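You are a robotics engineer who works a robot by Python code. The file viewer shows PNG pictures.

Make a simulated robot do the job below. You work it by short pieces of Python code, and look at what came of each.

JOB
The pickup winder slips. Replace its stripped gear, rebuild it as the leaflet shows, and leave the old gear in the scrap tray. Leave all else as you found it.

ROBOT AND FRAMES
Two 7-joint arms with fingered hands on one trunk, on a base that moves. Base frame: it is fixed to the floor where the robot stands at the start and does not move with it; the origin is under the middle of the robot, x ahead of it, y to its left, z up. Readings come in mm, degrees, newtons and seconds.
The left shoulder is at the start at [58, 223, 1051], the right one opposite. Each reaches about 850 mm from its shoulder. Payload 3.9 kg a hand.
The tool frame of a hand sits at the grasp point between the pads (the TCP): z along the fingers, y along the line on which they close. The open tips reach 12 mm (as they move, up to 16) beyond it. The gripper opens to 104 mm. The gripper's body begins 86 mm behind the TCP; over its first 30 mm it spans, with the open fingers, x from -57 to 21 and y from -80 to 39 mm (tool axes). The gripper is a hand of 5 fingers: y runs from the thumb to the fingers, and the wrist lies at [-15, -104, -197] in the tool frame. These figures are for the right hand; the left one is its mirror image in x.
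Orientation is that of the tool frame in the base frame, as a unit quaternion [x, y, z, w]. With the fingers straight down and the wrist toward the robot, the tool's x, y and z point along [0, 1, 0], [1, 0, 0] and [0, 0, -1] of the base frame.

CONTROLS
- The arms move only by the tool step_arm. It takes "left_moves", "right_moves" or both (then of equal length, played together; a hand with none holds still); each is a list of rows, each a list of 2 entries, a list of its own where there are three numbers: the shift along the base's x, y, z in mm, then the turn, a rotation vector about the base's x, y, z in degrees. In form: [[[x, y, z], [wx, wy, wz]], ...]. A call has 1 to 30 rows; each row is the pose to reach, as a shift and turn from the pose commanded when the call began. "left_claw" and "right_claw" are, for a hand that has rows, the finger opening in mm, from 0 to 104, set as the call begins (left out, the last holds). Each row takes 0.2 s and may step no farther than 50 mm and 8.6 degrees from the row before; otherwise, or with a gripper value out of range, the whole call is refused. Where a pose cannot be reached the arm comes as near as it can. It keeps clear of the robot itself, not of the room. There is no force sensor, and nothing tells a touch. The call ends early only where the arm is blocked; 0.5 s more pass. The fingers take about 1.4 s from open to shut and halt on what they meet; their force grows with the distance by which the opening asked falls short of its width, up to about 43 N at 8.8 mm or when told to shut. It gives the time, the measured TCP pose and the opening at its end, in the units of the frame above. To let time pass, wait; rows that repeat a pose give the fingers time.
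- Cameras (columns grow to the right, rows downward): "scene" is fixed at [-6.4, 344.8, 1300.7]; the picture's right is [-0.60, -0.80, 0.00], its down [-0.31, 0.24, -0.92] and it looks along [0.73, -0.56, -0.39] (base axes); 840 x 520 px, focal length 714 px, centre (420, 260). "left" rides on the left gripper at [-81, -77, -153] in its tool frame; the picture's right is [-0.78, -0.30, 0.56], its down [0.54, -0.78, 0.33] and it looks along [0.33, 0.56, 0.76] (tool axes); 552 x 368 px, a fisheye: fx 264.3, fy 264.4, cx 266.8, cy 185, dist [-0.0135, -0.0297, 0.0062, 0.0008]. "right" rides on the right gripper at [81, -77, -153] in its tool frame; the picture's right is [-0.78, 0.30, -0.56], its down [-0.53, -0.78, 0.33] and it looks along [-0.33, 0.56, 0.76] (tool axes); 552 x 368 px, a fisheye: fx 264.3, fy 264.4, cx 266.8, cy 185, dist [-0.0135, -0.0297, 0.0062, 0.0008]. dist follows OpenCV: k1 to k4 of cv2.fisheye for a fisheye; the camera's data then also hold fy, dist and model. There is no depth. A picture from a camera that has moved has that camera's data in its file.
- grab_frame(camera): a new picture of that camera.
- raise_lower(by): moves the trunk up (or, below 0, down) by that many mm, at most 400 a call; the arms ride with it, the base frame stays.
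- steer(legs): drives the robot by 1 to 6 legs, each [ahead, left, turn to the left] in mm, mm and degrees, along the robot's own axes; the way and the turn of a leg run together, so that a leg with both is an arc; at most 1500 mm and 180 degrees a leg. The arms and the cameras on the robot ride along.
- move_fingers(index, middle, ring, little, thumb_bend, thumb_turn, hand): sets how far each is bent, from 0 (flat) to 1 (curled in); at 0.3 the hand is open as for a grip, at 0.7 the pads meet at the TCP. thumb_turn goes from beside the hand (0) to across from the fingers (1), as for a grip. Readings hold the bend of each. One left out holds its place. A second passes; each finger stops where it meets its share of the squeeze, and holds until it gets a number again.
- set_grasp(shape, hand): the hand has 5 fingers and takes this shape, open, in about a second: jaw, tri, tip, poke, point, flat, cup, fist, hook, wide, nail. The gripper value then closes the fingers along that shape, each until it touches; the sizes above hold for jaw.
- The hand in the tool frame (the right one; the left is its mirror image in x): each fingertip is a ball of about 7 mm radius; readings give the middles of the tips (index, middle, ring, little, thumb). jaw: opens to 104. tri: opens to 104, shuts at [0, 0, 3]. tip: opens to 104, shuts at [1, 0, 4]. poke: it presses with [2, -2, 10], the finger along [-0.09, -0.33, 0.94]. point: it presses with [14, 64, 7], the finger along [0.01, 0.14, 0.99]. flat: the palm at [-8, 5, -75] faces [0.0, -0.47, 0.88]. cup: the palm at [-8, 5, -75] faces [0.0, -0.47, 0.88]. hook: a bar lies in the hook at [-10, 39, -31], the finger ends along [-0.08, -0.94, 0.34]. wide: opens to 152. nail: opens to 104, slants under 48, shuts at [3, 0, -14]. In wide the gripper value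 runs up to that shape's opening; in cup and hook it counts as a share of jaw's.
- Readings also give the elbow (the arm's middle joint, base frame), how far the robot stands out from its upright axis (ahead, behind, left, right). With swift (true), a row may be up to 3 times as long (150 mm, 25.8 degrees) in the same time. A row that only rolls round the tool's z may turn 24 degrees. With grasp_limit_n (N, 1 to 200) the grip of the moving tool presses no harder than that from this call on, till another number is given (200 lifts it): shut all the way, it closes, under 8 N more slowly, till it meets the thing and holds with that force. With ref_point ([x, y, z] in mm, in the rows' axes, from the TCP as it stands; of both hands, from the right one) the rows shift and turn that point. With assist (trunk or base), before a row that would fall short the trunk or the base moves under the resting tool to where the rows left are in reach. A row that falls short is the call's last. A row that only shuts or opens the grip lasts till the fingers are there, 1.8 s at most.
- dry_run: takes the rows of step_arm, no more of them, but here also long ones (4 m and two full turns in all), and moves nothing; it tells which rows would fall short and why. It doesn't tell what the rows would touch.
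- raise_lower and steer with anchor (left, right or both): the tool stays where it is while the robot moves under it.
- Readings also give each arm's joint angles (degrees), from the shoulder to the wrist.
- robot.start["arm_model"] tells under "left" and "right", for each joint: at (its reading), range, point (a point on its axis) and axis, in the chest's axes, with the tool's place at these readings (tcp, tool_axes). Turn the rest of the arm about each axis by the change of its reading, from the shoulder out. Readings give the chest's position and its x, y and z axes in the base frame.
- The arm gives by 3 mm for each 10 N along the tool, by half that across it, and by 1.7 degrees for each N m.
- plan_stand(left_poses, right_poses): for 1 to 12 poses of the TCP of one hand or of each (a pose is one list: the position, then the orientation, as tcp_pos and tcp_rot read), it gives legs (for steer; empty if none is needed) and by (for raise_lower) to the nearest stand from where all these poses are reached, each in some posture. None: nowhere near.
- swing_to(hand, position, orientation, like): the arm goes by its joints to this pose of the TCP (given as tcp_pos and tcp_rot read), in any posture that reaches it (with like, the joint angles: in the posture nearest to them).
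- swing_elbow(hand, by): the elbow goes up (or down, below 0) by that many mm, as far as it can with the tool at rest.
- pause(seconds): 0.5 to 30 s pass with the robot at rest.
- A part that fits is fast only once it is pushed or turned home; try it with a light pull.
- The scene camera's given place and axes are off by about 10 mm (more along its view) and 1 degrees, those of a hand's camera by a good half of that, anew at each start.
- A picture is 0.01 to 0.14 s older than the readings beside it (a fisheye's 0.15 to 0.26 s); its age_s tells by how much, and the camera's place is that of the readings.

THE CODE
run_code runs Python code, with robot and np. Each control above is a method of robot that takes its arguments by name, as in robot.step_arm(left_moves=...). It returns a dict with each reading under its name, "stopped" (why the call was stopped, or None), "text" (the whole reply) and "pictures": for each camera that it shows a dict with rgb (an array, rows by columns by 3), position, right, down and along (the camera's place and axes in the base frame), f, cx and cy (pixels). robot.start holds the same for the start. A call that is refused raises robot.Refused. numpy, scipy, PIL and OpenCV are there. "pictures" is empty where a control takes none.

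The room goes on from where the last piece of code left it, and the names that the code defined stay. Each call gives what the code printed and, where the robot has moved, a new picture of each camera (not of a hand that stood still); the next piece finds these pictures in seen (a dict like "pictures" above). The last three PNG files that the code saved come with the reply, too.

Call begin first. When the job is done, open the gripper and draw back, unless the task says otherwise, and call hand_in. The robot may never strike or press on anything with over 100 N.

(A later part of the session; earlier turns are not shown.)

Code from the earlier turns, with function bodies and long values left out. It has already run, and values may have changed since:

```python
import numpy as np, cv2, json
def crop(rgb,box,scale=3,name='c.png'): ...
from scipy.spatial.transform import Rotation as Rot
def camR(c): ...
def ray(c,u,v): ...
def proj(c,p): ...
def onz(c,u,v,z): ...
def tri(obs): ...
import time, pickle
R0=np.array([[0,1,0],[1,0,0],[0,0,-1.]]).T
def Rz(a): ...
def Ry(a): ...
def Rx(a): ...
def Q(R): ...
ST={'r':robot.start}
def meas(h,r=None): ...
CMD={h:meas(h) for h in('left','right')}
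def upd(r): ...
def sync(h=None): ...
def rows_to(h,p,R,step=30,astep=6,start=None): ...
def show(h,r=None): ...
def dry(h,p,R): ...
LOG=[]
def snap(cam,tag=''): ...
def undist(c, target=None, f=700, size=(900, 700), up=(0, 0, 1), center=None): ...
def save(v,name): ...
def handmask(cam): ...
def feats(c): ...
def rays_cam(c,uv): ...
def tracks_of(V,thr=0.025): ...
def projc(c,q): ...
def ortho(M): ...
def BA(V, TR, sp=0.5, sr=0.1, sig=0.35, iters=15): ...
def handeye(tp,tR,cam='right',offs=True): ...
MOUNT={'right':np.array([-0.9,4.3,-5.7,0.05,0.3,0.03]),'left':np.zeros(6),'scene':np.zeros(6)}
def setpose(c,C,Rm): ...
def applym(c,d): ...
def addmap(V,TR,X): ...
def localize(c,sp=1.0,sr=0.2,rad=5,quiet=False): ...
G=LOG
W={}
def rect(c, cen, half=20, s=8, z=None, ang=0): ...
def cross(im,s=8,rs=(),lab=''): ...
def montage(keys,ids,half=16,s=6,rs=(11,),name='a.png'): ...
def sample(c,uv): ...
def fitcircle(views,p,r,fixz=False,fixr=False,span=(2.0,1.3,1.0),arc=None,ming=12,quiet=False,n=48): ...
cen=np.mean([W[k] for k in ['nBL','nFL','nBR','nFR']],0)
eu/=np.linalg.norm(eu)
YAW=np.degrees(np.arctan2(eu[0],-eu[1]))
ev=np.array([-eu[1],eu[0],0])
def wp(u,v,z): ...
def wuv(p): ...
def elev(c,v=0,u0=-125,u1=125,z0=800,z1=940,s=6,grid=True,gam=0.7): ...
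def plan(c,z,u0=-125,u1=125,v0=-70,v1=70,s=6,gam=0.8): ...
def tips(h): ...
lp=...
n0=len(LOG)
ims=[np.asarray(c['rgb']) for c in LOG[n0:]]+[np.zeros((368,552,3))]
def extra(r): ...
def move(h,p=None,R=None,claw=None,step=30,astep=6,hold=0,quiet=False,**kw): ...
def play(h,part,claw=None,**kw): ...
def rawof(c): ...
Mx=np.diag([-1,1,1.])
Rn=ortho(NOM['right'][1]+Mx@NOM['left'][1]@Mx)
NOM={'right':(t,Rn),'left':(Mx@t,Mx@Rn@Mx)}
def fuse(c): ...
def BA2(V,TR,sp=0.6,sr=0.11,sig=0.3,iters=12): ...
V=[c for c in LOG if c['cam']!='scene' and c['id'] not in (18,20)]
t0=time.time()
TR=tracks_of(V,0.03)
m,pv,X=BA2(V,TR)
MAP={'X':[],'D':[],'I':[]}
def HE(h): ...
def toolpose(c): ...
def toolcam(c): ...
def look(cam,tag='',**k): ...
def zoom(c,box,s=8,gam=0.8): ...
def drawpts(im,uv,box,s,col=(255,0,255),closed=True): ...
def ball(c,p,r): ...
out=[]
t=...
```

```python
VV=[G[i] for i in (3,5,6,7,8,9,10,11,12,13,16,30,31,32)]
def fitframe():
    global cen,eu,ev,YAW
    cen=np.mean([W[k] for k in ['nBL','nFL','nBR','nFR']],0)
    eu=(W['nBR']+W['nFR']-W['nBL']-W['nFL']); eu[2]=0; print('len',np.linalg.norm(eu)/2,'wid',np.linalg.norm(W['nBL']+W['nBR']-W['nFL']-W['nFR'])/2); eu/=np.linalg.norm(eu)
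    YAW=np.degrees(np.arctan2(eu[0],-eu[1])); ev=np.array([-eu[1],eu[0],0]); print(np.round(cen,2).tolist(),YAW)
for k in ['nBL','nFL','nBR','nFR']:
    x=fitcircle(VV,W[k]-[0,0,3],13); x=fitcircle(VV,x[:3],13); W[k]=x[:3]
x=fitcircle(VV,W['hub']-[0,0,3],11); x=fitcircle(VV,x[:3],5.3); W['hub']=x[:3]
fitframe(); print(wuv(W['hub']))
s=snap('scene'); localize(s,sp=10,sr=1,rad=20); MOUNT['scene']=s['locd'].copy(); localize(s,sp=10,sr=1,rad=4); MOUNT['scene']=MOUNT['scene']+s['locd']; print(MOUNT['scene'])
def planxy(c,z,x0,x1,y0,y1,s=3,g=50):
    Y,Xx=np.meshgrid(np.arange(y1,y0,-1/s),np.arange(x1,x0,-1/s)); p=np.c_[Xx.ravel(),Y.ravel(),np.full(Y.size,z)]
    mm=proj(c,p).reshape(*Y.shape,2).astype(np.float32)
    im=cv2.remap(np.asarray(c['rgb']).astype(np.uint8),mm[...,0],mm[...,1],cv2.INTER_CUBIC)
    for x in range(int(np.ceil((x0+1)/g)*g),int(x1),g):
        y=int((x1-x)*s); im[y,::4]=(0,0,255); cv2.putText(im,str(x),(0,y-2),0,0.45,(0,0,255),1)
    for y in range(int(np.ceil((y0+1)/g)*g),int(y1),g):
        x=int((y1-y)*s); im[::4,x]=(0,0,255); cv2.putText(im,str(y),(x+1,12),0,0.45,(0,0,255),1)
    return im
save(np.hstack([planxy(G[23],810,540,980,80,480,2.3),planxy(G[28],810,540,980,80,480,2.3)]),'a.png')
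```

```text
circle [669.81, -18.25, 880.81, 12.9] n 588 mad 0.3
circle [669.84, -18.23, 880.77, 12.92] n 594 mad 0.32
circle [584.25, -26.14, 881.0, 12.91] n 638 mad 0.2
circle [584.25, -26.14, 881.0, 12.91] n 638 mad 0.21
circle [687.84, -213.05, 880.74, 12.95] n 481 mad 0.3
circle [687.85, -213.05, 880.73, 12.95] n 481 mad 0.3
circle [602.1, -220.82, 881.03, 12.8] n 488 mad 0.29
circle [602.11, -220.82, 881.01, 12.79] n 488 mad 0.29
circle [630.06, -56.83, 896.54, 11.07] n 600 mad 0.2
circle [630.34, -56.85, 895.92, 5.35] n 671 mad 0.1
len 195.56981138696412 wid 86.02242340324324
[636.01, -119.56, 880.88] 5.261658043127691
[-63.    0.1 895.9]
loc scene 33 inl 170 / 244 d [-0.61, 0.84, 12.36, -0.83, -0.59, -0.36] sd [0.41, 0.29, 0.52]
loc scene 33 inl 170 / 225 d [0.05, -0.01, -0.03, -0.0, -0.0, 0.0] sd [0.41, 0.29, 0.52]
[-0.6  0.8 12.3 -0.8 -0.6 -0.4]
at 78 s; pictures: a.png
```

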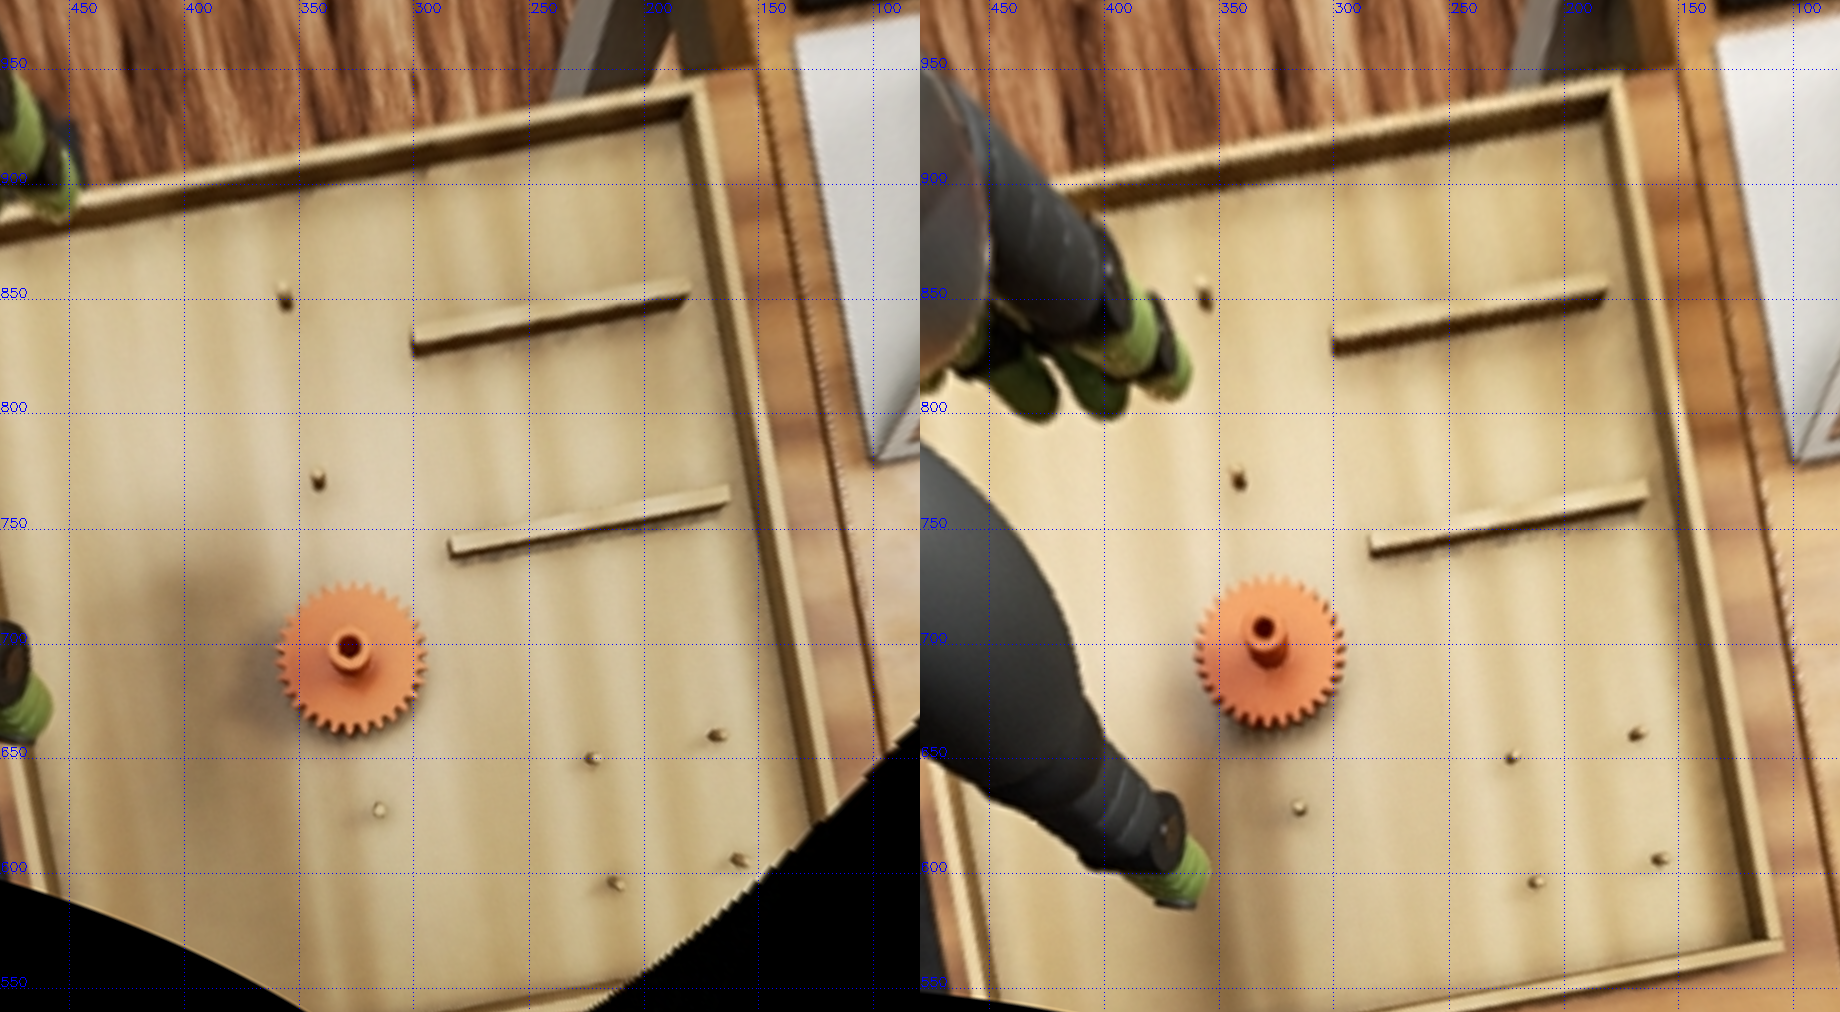

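```python
for n,uv in dict(kbd_fl=(662,259),kbd_bl=(557,229),leaf_br=(429,268),leaf_bl=(207,365),stamp=(465,206),scrap_fl=(474,178),scrap_bl=(442,169),scrap_fr=(507,165),tab_fl=(352,485),tab_fr=(787,187),tab_bl=(52,270),tab_back=(420,159),mic=(560,193),ring=(515,145)).items(): print(n,onz(s,*uv,803))
save(planxy(s,803,450,1500,-1300,200,1.0,100),'a.png')
def ok(h,p,R):
    r=robot.dry_run(**{h+'_moves':rows_to(h,p,R,200,40)}); return r['text'].split('\n')[0][:250]
for y in (-90,-60,0,60,90,120):
    print(y,ok('right',W['nBL'],Rz(y)@R0),'|',ok('right',W['nFR'],Rz(y)@R0))
```

```text
kbd_fl [ 652.5 -654.5  803. ]
kbd_bl [ 855.9 -612.6  803. ]
leaf_br [ 857.7 -312.1  803. ]
leaf_bl [788.3  94.8 803. ]
stamp [1057. -555.  803.]
scrap_fl [1191.2 -693.3  803. ]
scrap_bl [1290.3 -678.   803. ]
scrap_fr [1223.8 -825.7  803. ]
tab_fl [490.4  61.4 803. ]
tab_fr [  733.  -1208.8   803. ]
tab_bl [1217.1  191.6  803. ]
tab_back [1390.1 -686.7  803. ]
mic [1000.2 -773.2  803. ]
ring [1349.3 -970.8  803. ]
-90 right hand would fall short: row 3 (row 3: joint 2 at its end (1 is at the shoulder); short by 29.0 mm and 10.0 degrees; no clear posture reaches the last pose from here; it does with the base 100.0 mm ahead and 0.0 to the left; it does with the tool | every row is in reach
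-60 every row is in reach | every row is in reach
0 every row is in reach | every row is in reach
60 every row is in reach | every row is in reach
90 every row is in reach | every row is in reach
120 right hand would fall short: row 3 (row 3: the arm is stretched; short by 39.0 mm and 18.0 degrees; no clear posture reaches the last pose from here; it does with the base 100.0 mm ahead and 0.0 to the left and the trunk moved by -150.0; with assist  | every row is in reach
at 81 s; pictures: scene, a.png
```

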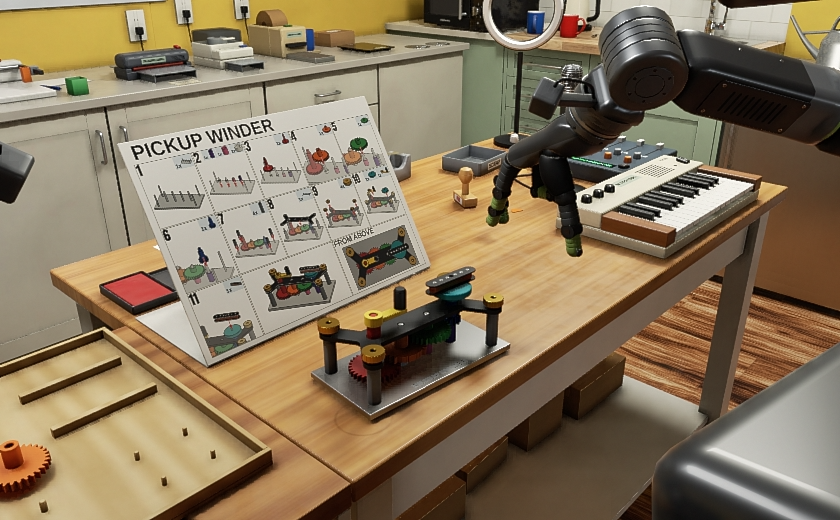

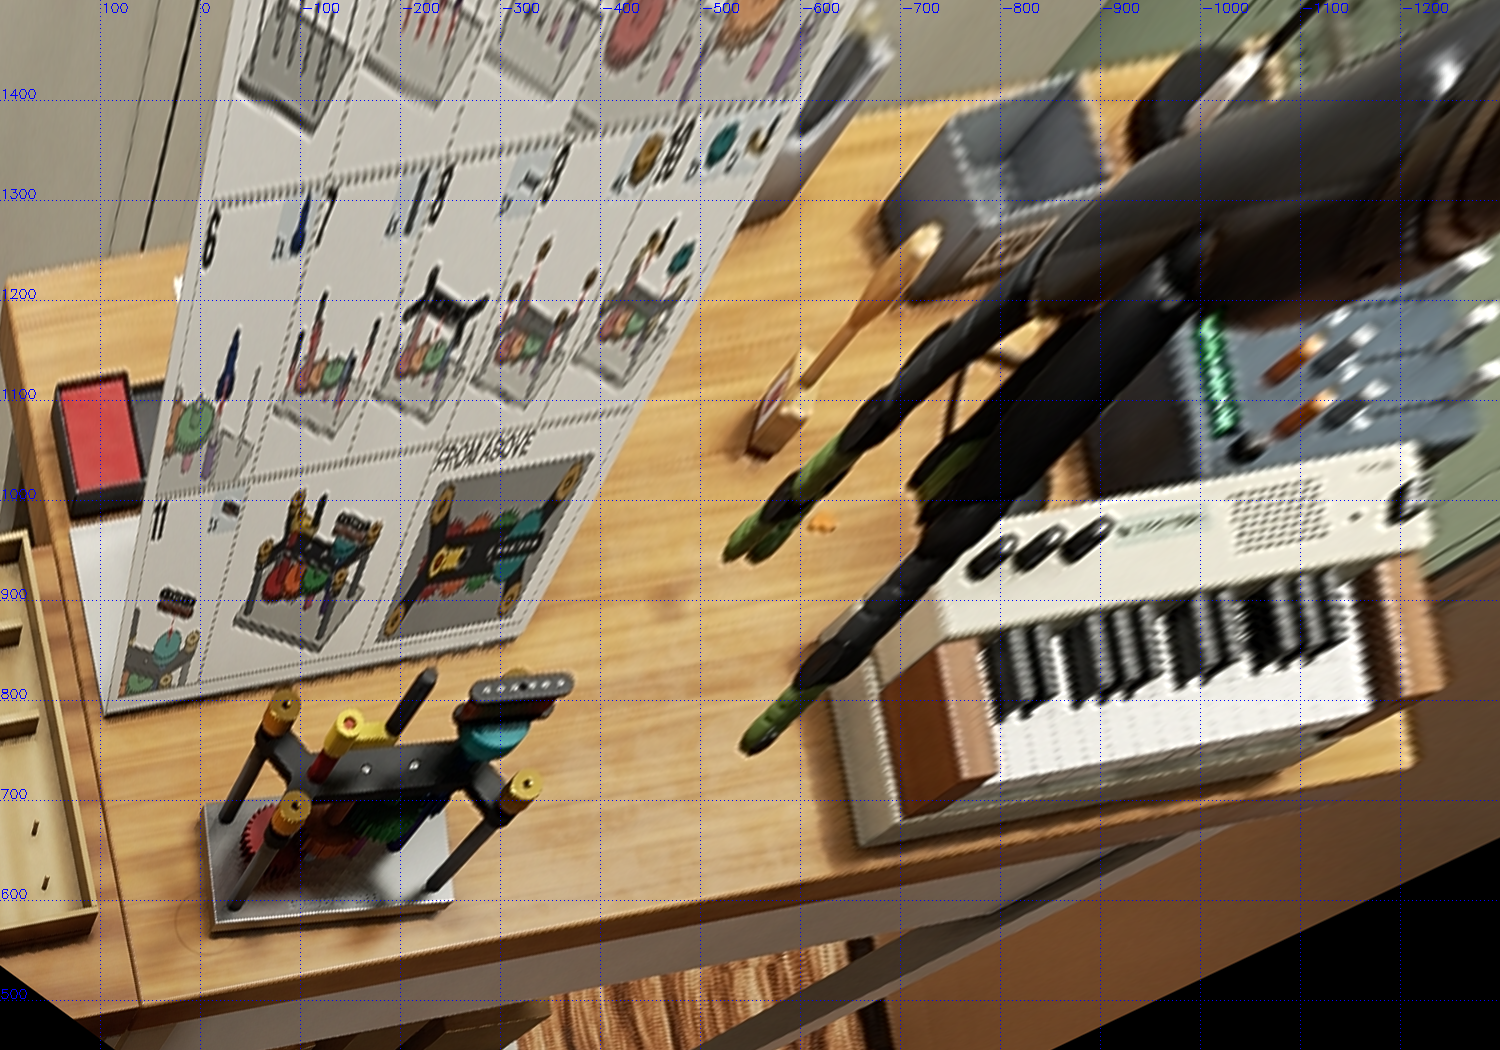

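```python
Rlow=Ry(-45)@Rz(31)@R0
move('right',[600,-340,980],Rlow)
move('right',[700,-340,880],Rlow)
c=look('right','low'); print(wuv(c['position']))
save(elev(c,u0=-80,u1=125,z0=810,z1=920,s=8),'a.png')
save(undist(c,[640,-180,870],f=1100,size=(1200,800)),'b.png')
```

```text
right tcp [ 600.4 -340.5  980.6] err [ 0.4 -0.5  0.6] rot err [-0.1 -0.  -0.3] gap 97.4 J [ 98  81 -86 112  49 -19  21]
right tcp [ 699.8 -339.6  881.5] err [-0.2  0.4  1.5] rot err [-0.3  0.  -0.5] gap 97.4 J [ 82  63 -81  87  33  -7  28]
loc right 34 inl 156 / 185 d [-0.06, -0.06, 0.4, 0.11, -0.09, 0.12] sd [0.34, 0.35, 0.36]
  tool [699.94, -338.91, 881.41] -cmd [-0.06, 1.09, 1.41] [-0.06, -0.02, -0.33]
[ 179.2 -140.2  908.9]
at 88 s; pictures: scene, right, a.png, b.png
```

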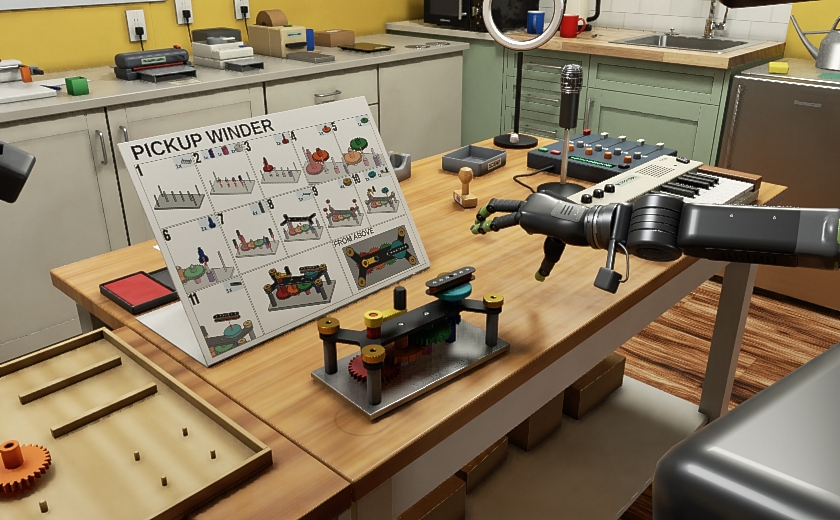

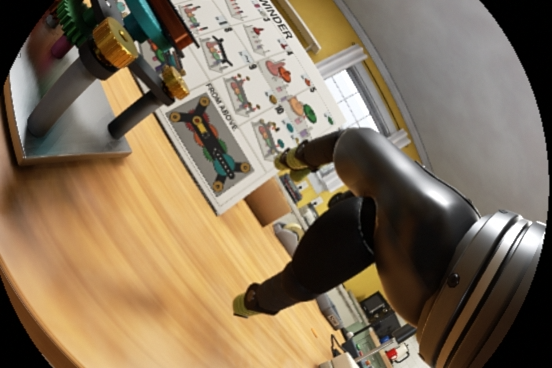

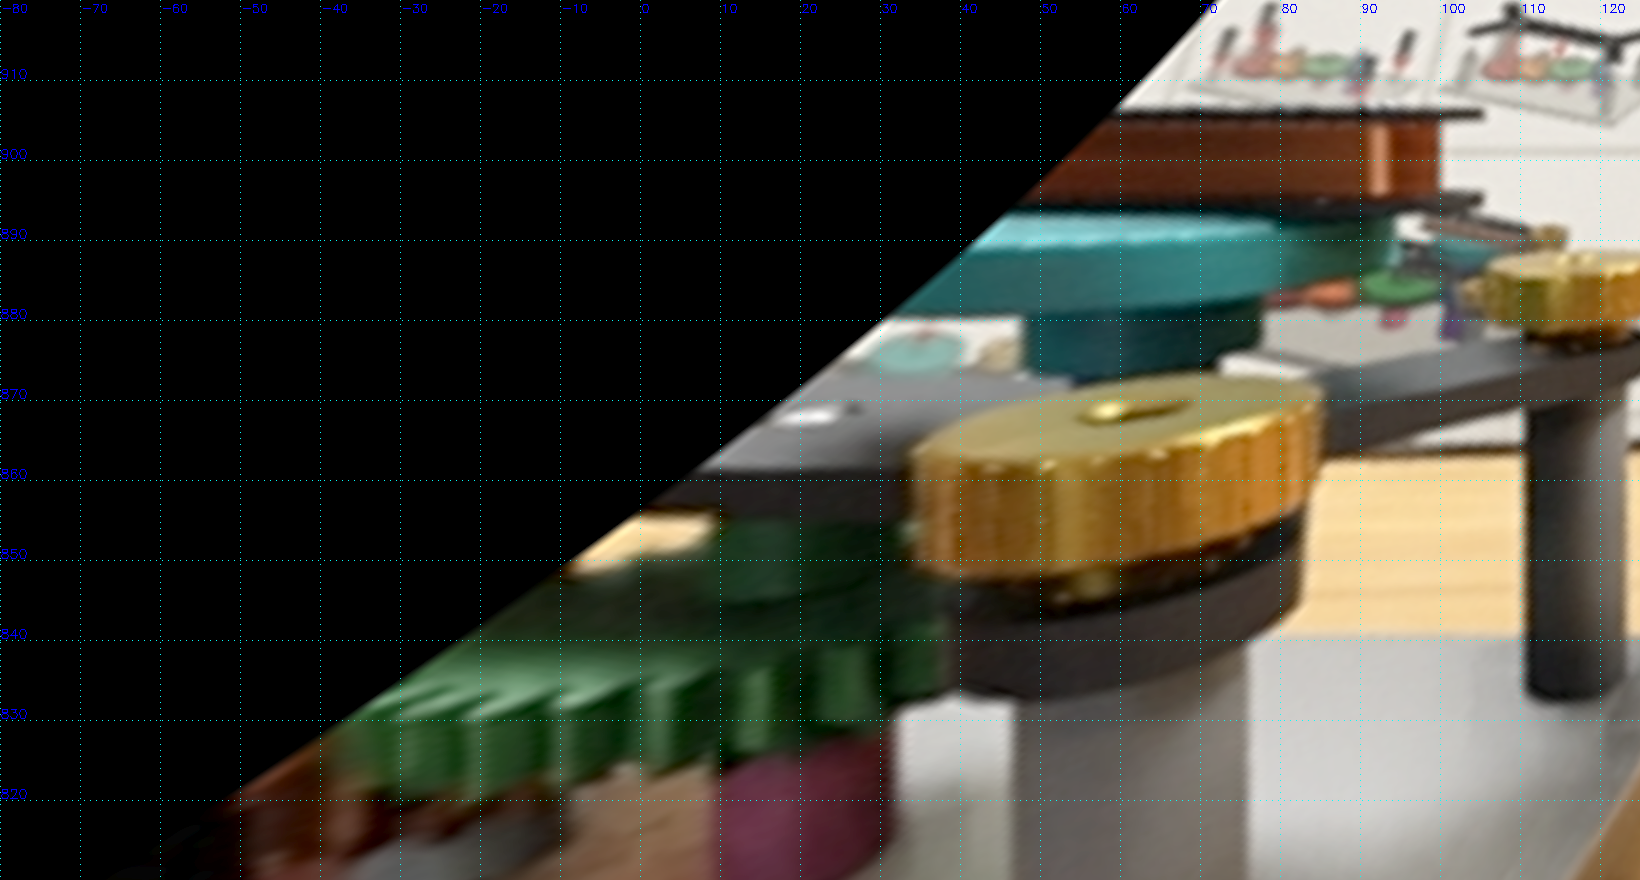

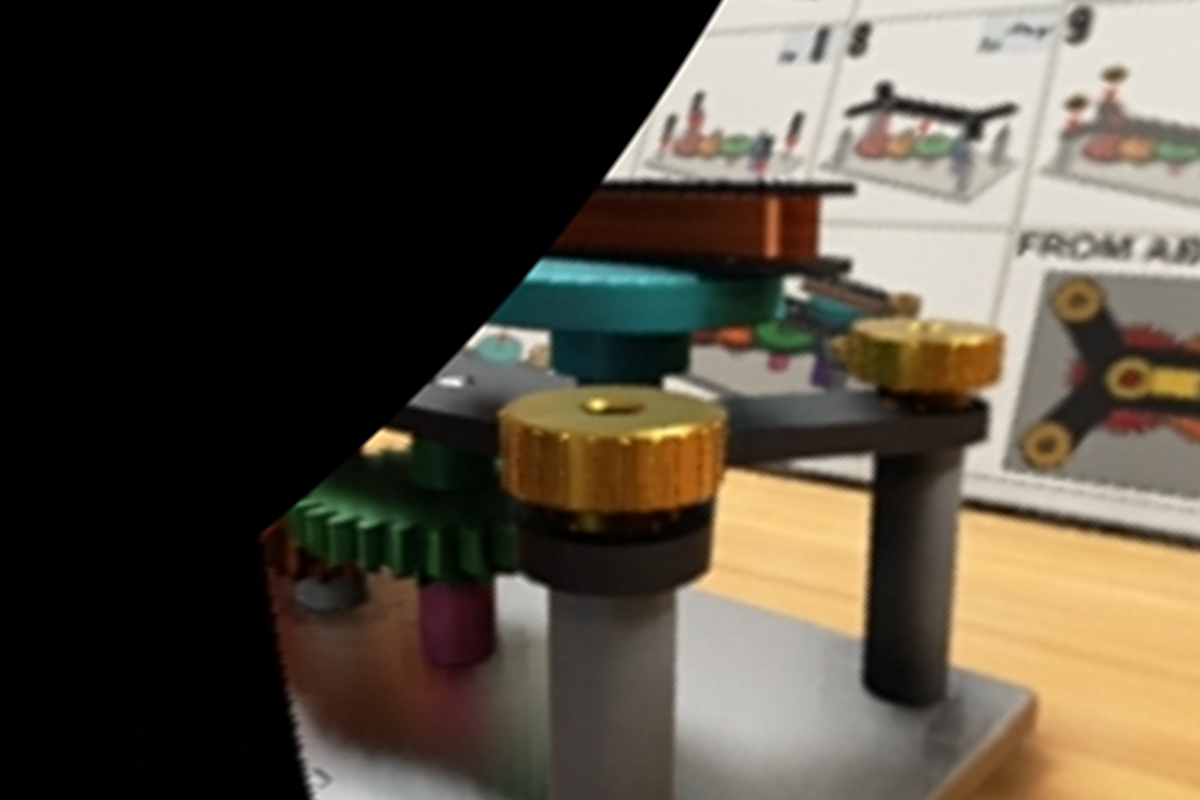

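```python
def Rpron(a):
    z=np.array([np.cos(np.radians(a)),np.sin(np.radians(a)),0]); x=np.array([0,0,-1.]); return np.array([x,np.cross(z,x),z]).T
move('right',[620,-300,1000],Rlow)
print(ok('right',[640,-150,990],Rpron(-20)))
move('right',[640,-150,1000],Rpron(-20))
move('right',[645,-160,972],Rpron(-20))
c=look('right','refR'); print(wuv(c['position'])); save(elev(c,z0=805,z1=920,s=7),'a.png'); REF={'R':c}
move('right',[640,-70,972],Rpron(-20))
c=look('right','refL'); print(wuv(c['position'])); save(elev(c,z0=805,z1=920,s=7),'b.png'); REF['L']=c
REF['scene']=s
```

```text
right tcp [ 620.2 -299.5 1001.1] err [0.2 0.5 1.1] rot err [-0.3  0.  -0.5] gap 97.4 J [ 99  73 -83 111  44 -26  27]
every row is in reach
right tcp [ 639.9 -149.1 1000.9] err [-0.1  0.9  0.9] rot err [ 0.  -0.3  0. ] gap 97.4 J [ 96  48 -93 117  -8 -52   5]
right tcp [ 644.3 -158.4  972.3] err [-0.7  1.6  0.3] rot err [ 0.1 -0.3 -0. ] gap 97.4 J [ 92  49 -93 116 -13 -50   8]
loc right 35 inl 157 / 187 d [-0.58, 1.49, 1.16, 0.05, 0.02, -0.02] sd [0.26, 0.23, 0.32]
  tool [645.06, -159.42, 973.15] -cmd [0.06, 0.58, 1.15] [0.09, -0.26, 0.07]
[  50.7 -167.   891.1]
right tcp [639.5 -68.2 973.3] err [-0.5  1.8  1.3] rot err [ 0.  -0.3 -0.1] gap 97.4 J [ 93  34 -94 113 -11 -62   6]
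loc right 36 inl 169 / 202 d [-0.82, 0.72, 1.04, 0.08, -0.06, -0.03] sd [0.26, 0.24, 0.27]
  tool [640.11, -69.31, 973.44] -cmd [0.11, 0.69, 1.44] [-0.0, -0.26, -0.07]
[ -39.7 -163.7  891.4]
at 100 s; pictures: scene, right, a.png, b.png
```

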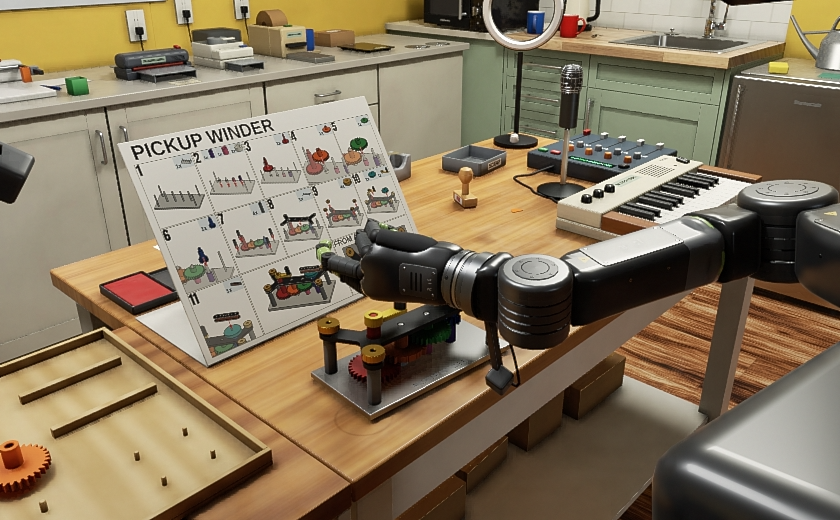

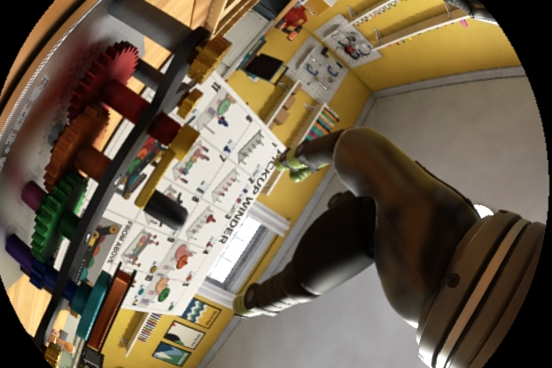

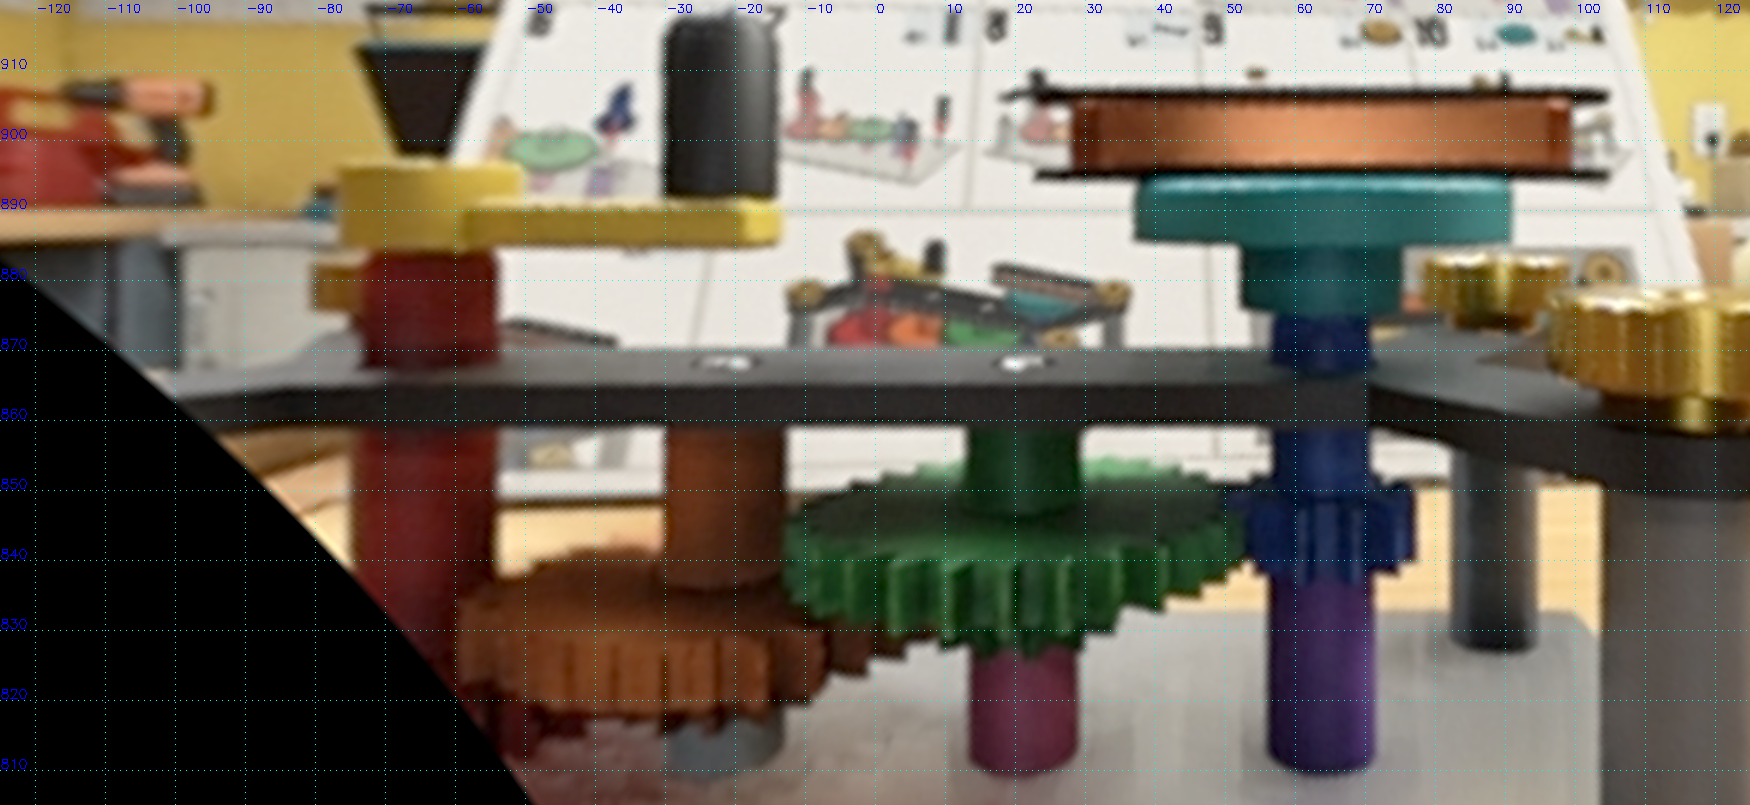

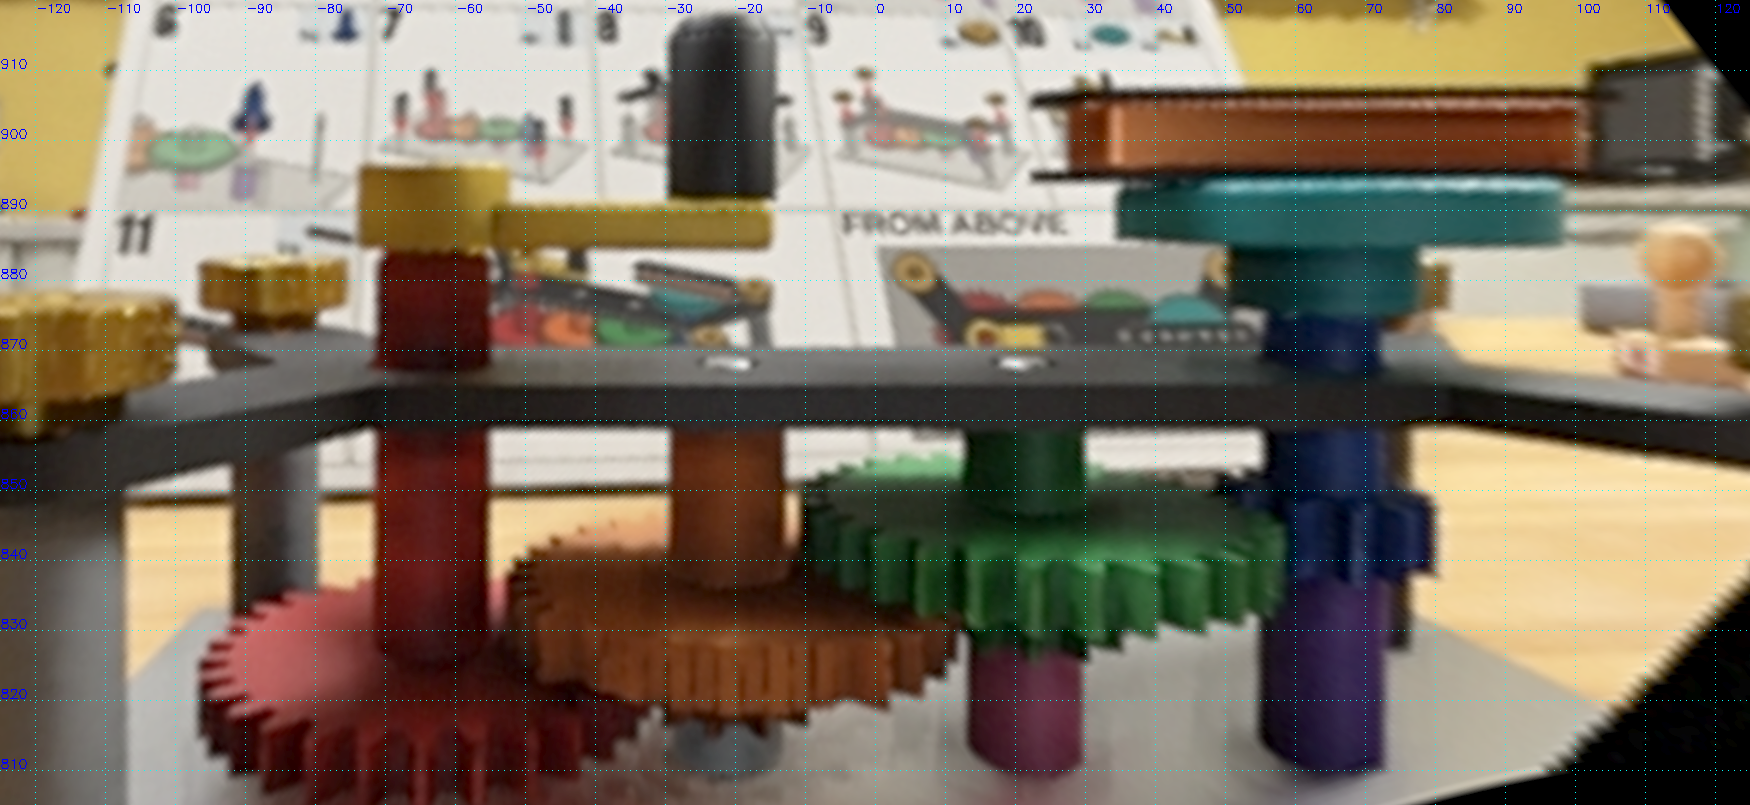

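```python
OFF={h:(np.zeros(3),np.eye(3)) for h in('left','right')}
OFF['right']=(np.array([-0.5,0.8,1.5]),np.eye(3))
TGT={}
def go(h,p=None,R=None,**k):
    p=TGT[h][0] if p is None else np.array(p,float); R=TGT[h][1] if R is None else R
    TGT[h]=(p.copy(),R.copy()); k.setdefault('quiet',True)
    return move(h,p-OFF[h][0],OFF[h][1].T@R,**k)
def rel(h,d=(0,0,0),yaw=0,**k): return go(h,TGT[h][0]+np.array(d,float),Rz(yaw)@TGT[h][1],**k)
def see(h,tag='',learn=False,quiet=False):
    c=look(h,tag,quiet=True); p,R=toolpose(c); c['P'],c['R']=p,R; c['tgt']=TGT[h]
    if not quiet: print('see',h,c['id'],tag,'tool',np.round(p,1).tolist(),'off tgt',np.round(p-TGT[h][0],2).tolist(),np.round(np.degrees(Rot.from_matrix(R@TGT[h][1].T).as_rotvec()),2).tolist(),'gap',ST['r'][h+'_finger_gap'],'tips',c['tips'][[0,1,4]].tolist())
    if learn: OFF[h]=(p-CMD[h][0],R@CMD[h][1].T)
    return c
def servo(h,p=None,R=None,tol=0.35,n=3,**k):
    go(h,p,R,**k)
    for i in range(n):
        c=see(h,learn=True,quiet=True)
        e=np.linalg.norm(c['P']-TGT[h][0]); a=np.degrees(Rot.from_matrix(c['R']@TGT[h][1].T).magnitude())
        if (e<tol and a<0.25) or i==n-1: break
        go(h)
    print('servo',h,c['id'],i,'tool',np.round(c['P'],1).tolist(),'res',np.round(c['P']-TGT[h][0],2).tolist(),round(a,2)); return c
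def scn(tag=''):
    s=snap('scene',tag); applym(s,MOUNT['scene']); return s
def around(c,p,half=40,s=7,gam=0.8):
    u,v=proj(c,p); return zoom(c,(u-half,v-half,u+half,v+half),s,gam)
def duo(c,p,name='a.png',s=None,hs=45,hh=55):
    s=s or scn(); a=around(s,p,hs,400/hs)[:800,:800]
    b=undist(c,p,f=264*400/hh,size=(800,800))['rgb']; b=(255*(b/255.)**0.8).astype(np.uint8)
    save(np.hstack([a,b]),name); return s
RW=Rz(YAW)@R0
move('right',[620,-150,1030],Rpron(-20))
go('right',wp(63,0,1010),RW,claw=42)
c=servo('right',wp(63,0,935),RW)
duo(c,wp(63,0,905))
x=fitcircle([G[i] for i in (3,5,6,9,10,12,13,16)],wp(63,0,894.5),26.5,fixz=True); print(wuv(x[:3]))
```

```text
right tcp [ 619.3 -149.9 1031.7] err [-0.7  0.1  1.7] rot err [ 0.  -0.3  0. ] gap 97.4 J [100  50 -91 122  -2 -55   2]
servo right 39 2 tool [642.1, -182.4, 931.8] res [0.29, -0.09, -3.23] 0.32
circle [640.87, -182.7, 894.5, 26.44] n 221 mad 0.28
[ 63.3  -1.  894.5]
at 110 s; pictures: scene, right, a.png
```

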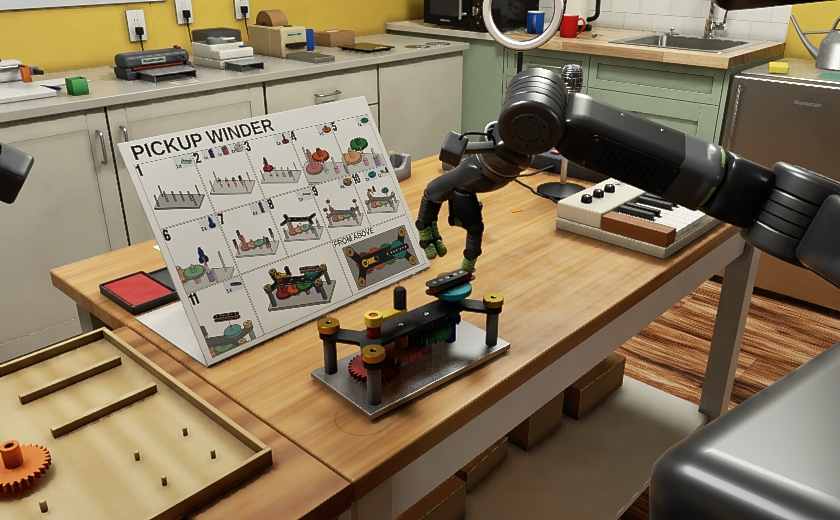

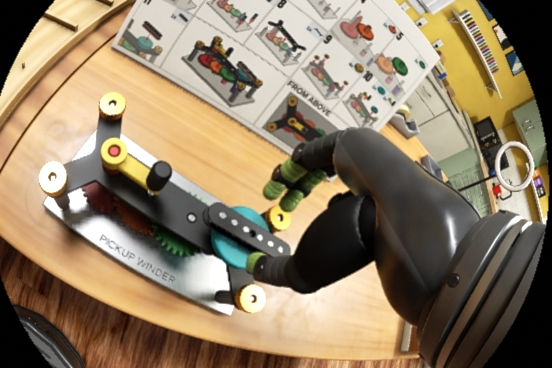

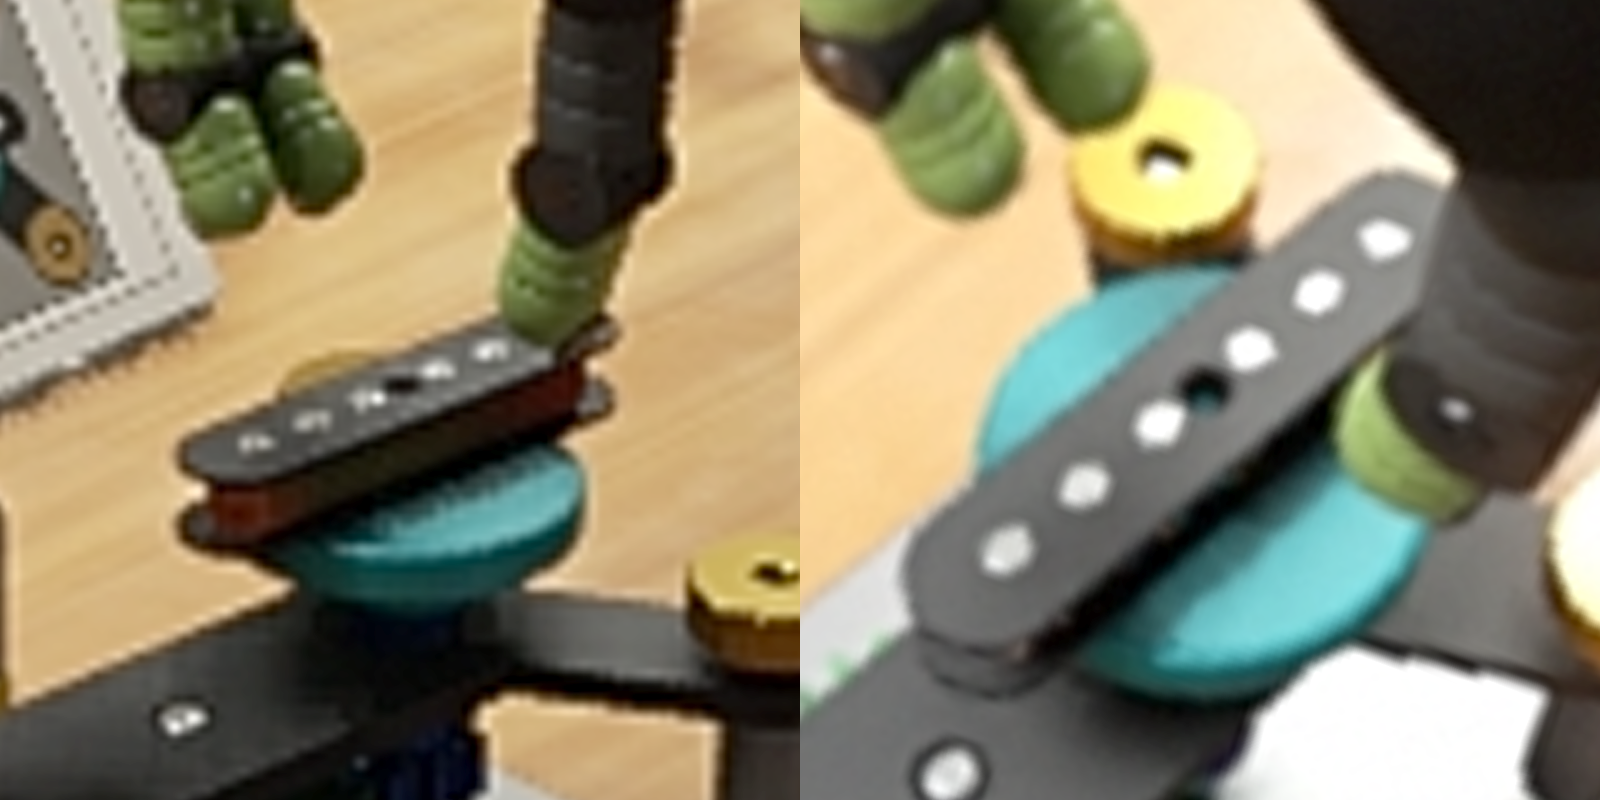

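```python
for i in (37,38,39):
    c=G[i]; print(i,'P',np.round(c['P'],2).tolist(),'cmd',np.round(c['cp'],2).tolist(),'read',c['tp'].tolist(),np.round(c['locd'],2).tolist(),c['age_s'])
upd(robot.pause(seconds=1)); c=see('right'); print(c['tp'])
for d in ([0,0,6],[0,0,-3],[1,0,0],[0,1,0],[-1,0,0],[0,-1,0],[0,0,1],[0,0,-1]):
    r=move('right',CMD['right'][0]+d,quiet=True); c=see('right',quiet=True); a=c['P']-c['cp']; t=r['time_s']
    upd(robot.pause(seconds=0.6)); c=see('right',quiet=True); print(d,np.round(a,2).tolist(),np.round(c['P']-c['cp'],2).tolist(),np.round(c['tp']-c['cp'],1).tolist(),t)
```

```text
37 P [640.92, -181.47, 940.67] cmd [642.29, -183.09, 933.5] read [641.4, -181.1, 934.0] [3.06, -1.98, -4.49, -0.02, -0.09, 0.08] 0.195
38 P [642.11, -182.37, 931.04] cmd [643.17, -183.92, 927.83] read [643.0, -182.3, 929.6] [0.89, -0.23, -1.25, -0.02, -0.03, 0.17] 0.192
39 P [642.08, -182.39, 931.77] cmd [642.85, -183.85, 931.79] read [642.3, -182.7, 933.0] [-0.69, 0.35, 1.14, -0.05, -0.07, 0.05] 0.173
see right 41  tool [641.9, -183.0, 933.3] off tgt [0.11, -0.68, -1.67] [-0.05, 0.16, 0.29] gap 39.9 tips [[8.3, 27.5, 3.8], [-9.3, 28.0, 3.5], [0.2, -29.0, 3.0]]
[ 641.7 -182.7  932.9]
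[0, 0, 6] [-0.53, 1.04, 1.5] [-0.85, 1.56, 1.51] [0.4, 0.6, 1.0] 111.5
[0, 0, -3] [-0.33, 1.51, 2.17] [-1.27, 1.23, 1.11] [-0.7, 2.1, 0.7] 112.8
[1, 0, 0] [-1.68, 1.16, 0.96] [-0.56, 1.56, 1.07] [-0.6, 1.8, 0.3] 114.0
[0, 1, 0] [-0.55, 0.47, 1.02] [-0.85, 1.13, 2.03] [-0.3, 1.0, 1.7] 115.1
[-1, 0, 0] [0.14, 1.1, 1.98] [-0.81, 0.85, 1.79] [-1.1, 0.7, 1.3] 116.1
[0, -1, 0] [-0.76, 1.79, 1.78] [-0.94, 1.02, 1.58] [0.1, -0.2, 1.8] 117.2
[0, 0, 1] [-0.94, 1.03, 0.68] [-0.58, 1.1, 1.71] [-0.8, 0.9, 0.7] 118.3
[0, 0, -1] [-0.52, 1.07, 2.61] [-0.1, 1.15, 1.5] [0.4, 1.0, 2.0] 119.5
at 120 s; pictures: scene
```

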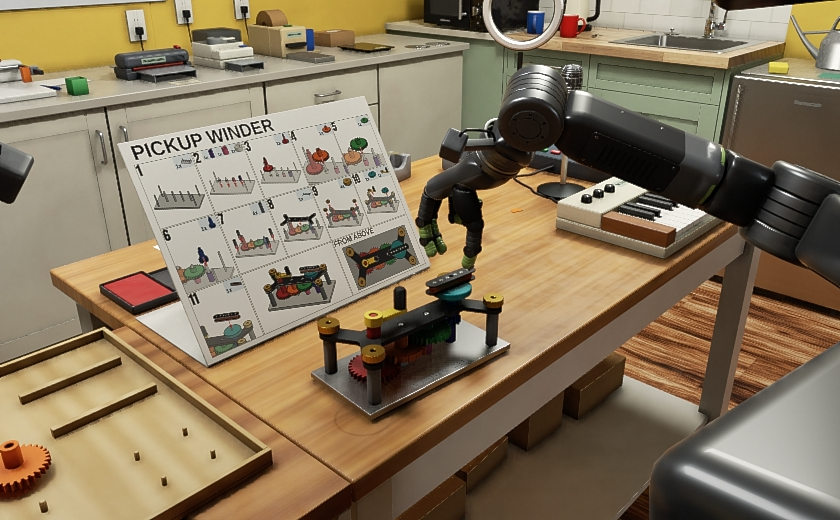

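```python
def snapS(cam,tag=''):
    upd(robot.pause(seconds=0.5)); c=snap(cam,tag); c['settled']=True
    if cam!='scene': c['cp'],c['cR']=CMD[cam][0].copy(),CMD[cam][1].copy(); fuse(c)
    return c
def look(cam,tag='',**k):
    c=snapS(cam,tag); localize(c,**{'sp':0.7,'sr':0.13,**k}); return c
OFF['right']=(np.array([-0.7,1.1,1.5]),np.eye(3))
n1=len(LOG)
rp=[([642,-182,960],R0),([600,-60,950],Rz(5)@R0),([660,-30,950],Rz(50)@R0),([620,-40,955],Rz(-45)@R0),([660,-210,955],Rz(70)@R0),([620,-220,955],Rz(-50)@R0),
([640,-330,900],Rz(5)@R0),([700,-400,860],Rz(5)@R0),([640,-460,860],Rz(30)@R0),([640,-300,1000],Ry(-35)@Rz(31)@R0),([690,-340,890],Rlow),([620,-300,1000],Rlow),
([640,-150,1000],Rpron(-20)),([660,-60,990],Rpron(-10)),([620,-150,1030],Rpron(-35)),([620,-130,1010],Rx(25)@R0),([620,-100,1010],Rx(-20)@R0),([640,-120,960],RW),([600,-300,1000],RW)]
for p,R in rp:
    if p==[640,-330,900]: move('right',[640,-330,960],R,quiet=True)
    if p==[640,-300,1000]: move('right',[640,-420,980],quiet=True)
    move('right',p,R,quiet=True); c=snapS('right','cal2')
lp=[([620,400,960],R0),([700,380,920],R0),([690,330,900],Rz(25)@R0),([660,300,920],Rz(-35)@R0),([640,250,900],Rz(5)@R0),([620,260,950],Rx(-20)@R0),([600,200,950],Ry(-35)@Rz(-31)@R0),
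([620,120,980],Ry(-40)@Rz(-31)@R0),([600,60,990],Rz(-20)@R0),([630,-90,970],Rz(5)@R0),([630,-130,960],Rz(-30)@R0),([620,-60,990],Rx(-20)@Rz(-10)@R0),([600,100,1010],R0),([520,380,1010],R0)]
for p,R in lp:
    move('left',p,R,quiet=True); c=snapS('left','cal2')
print(n1,len(LOG))
```

```text
58 91
at 208 s; pictures: scene, right, left
```

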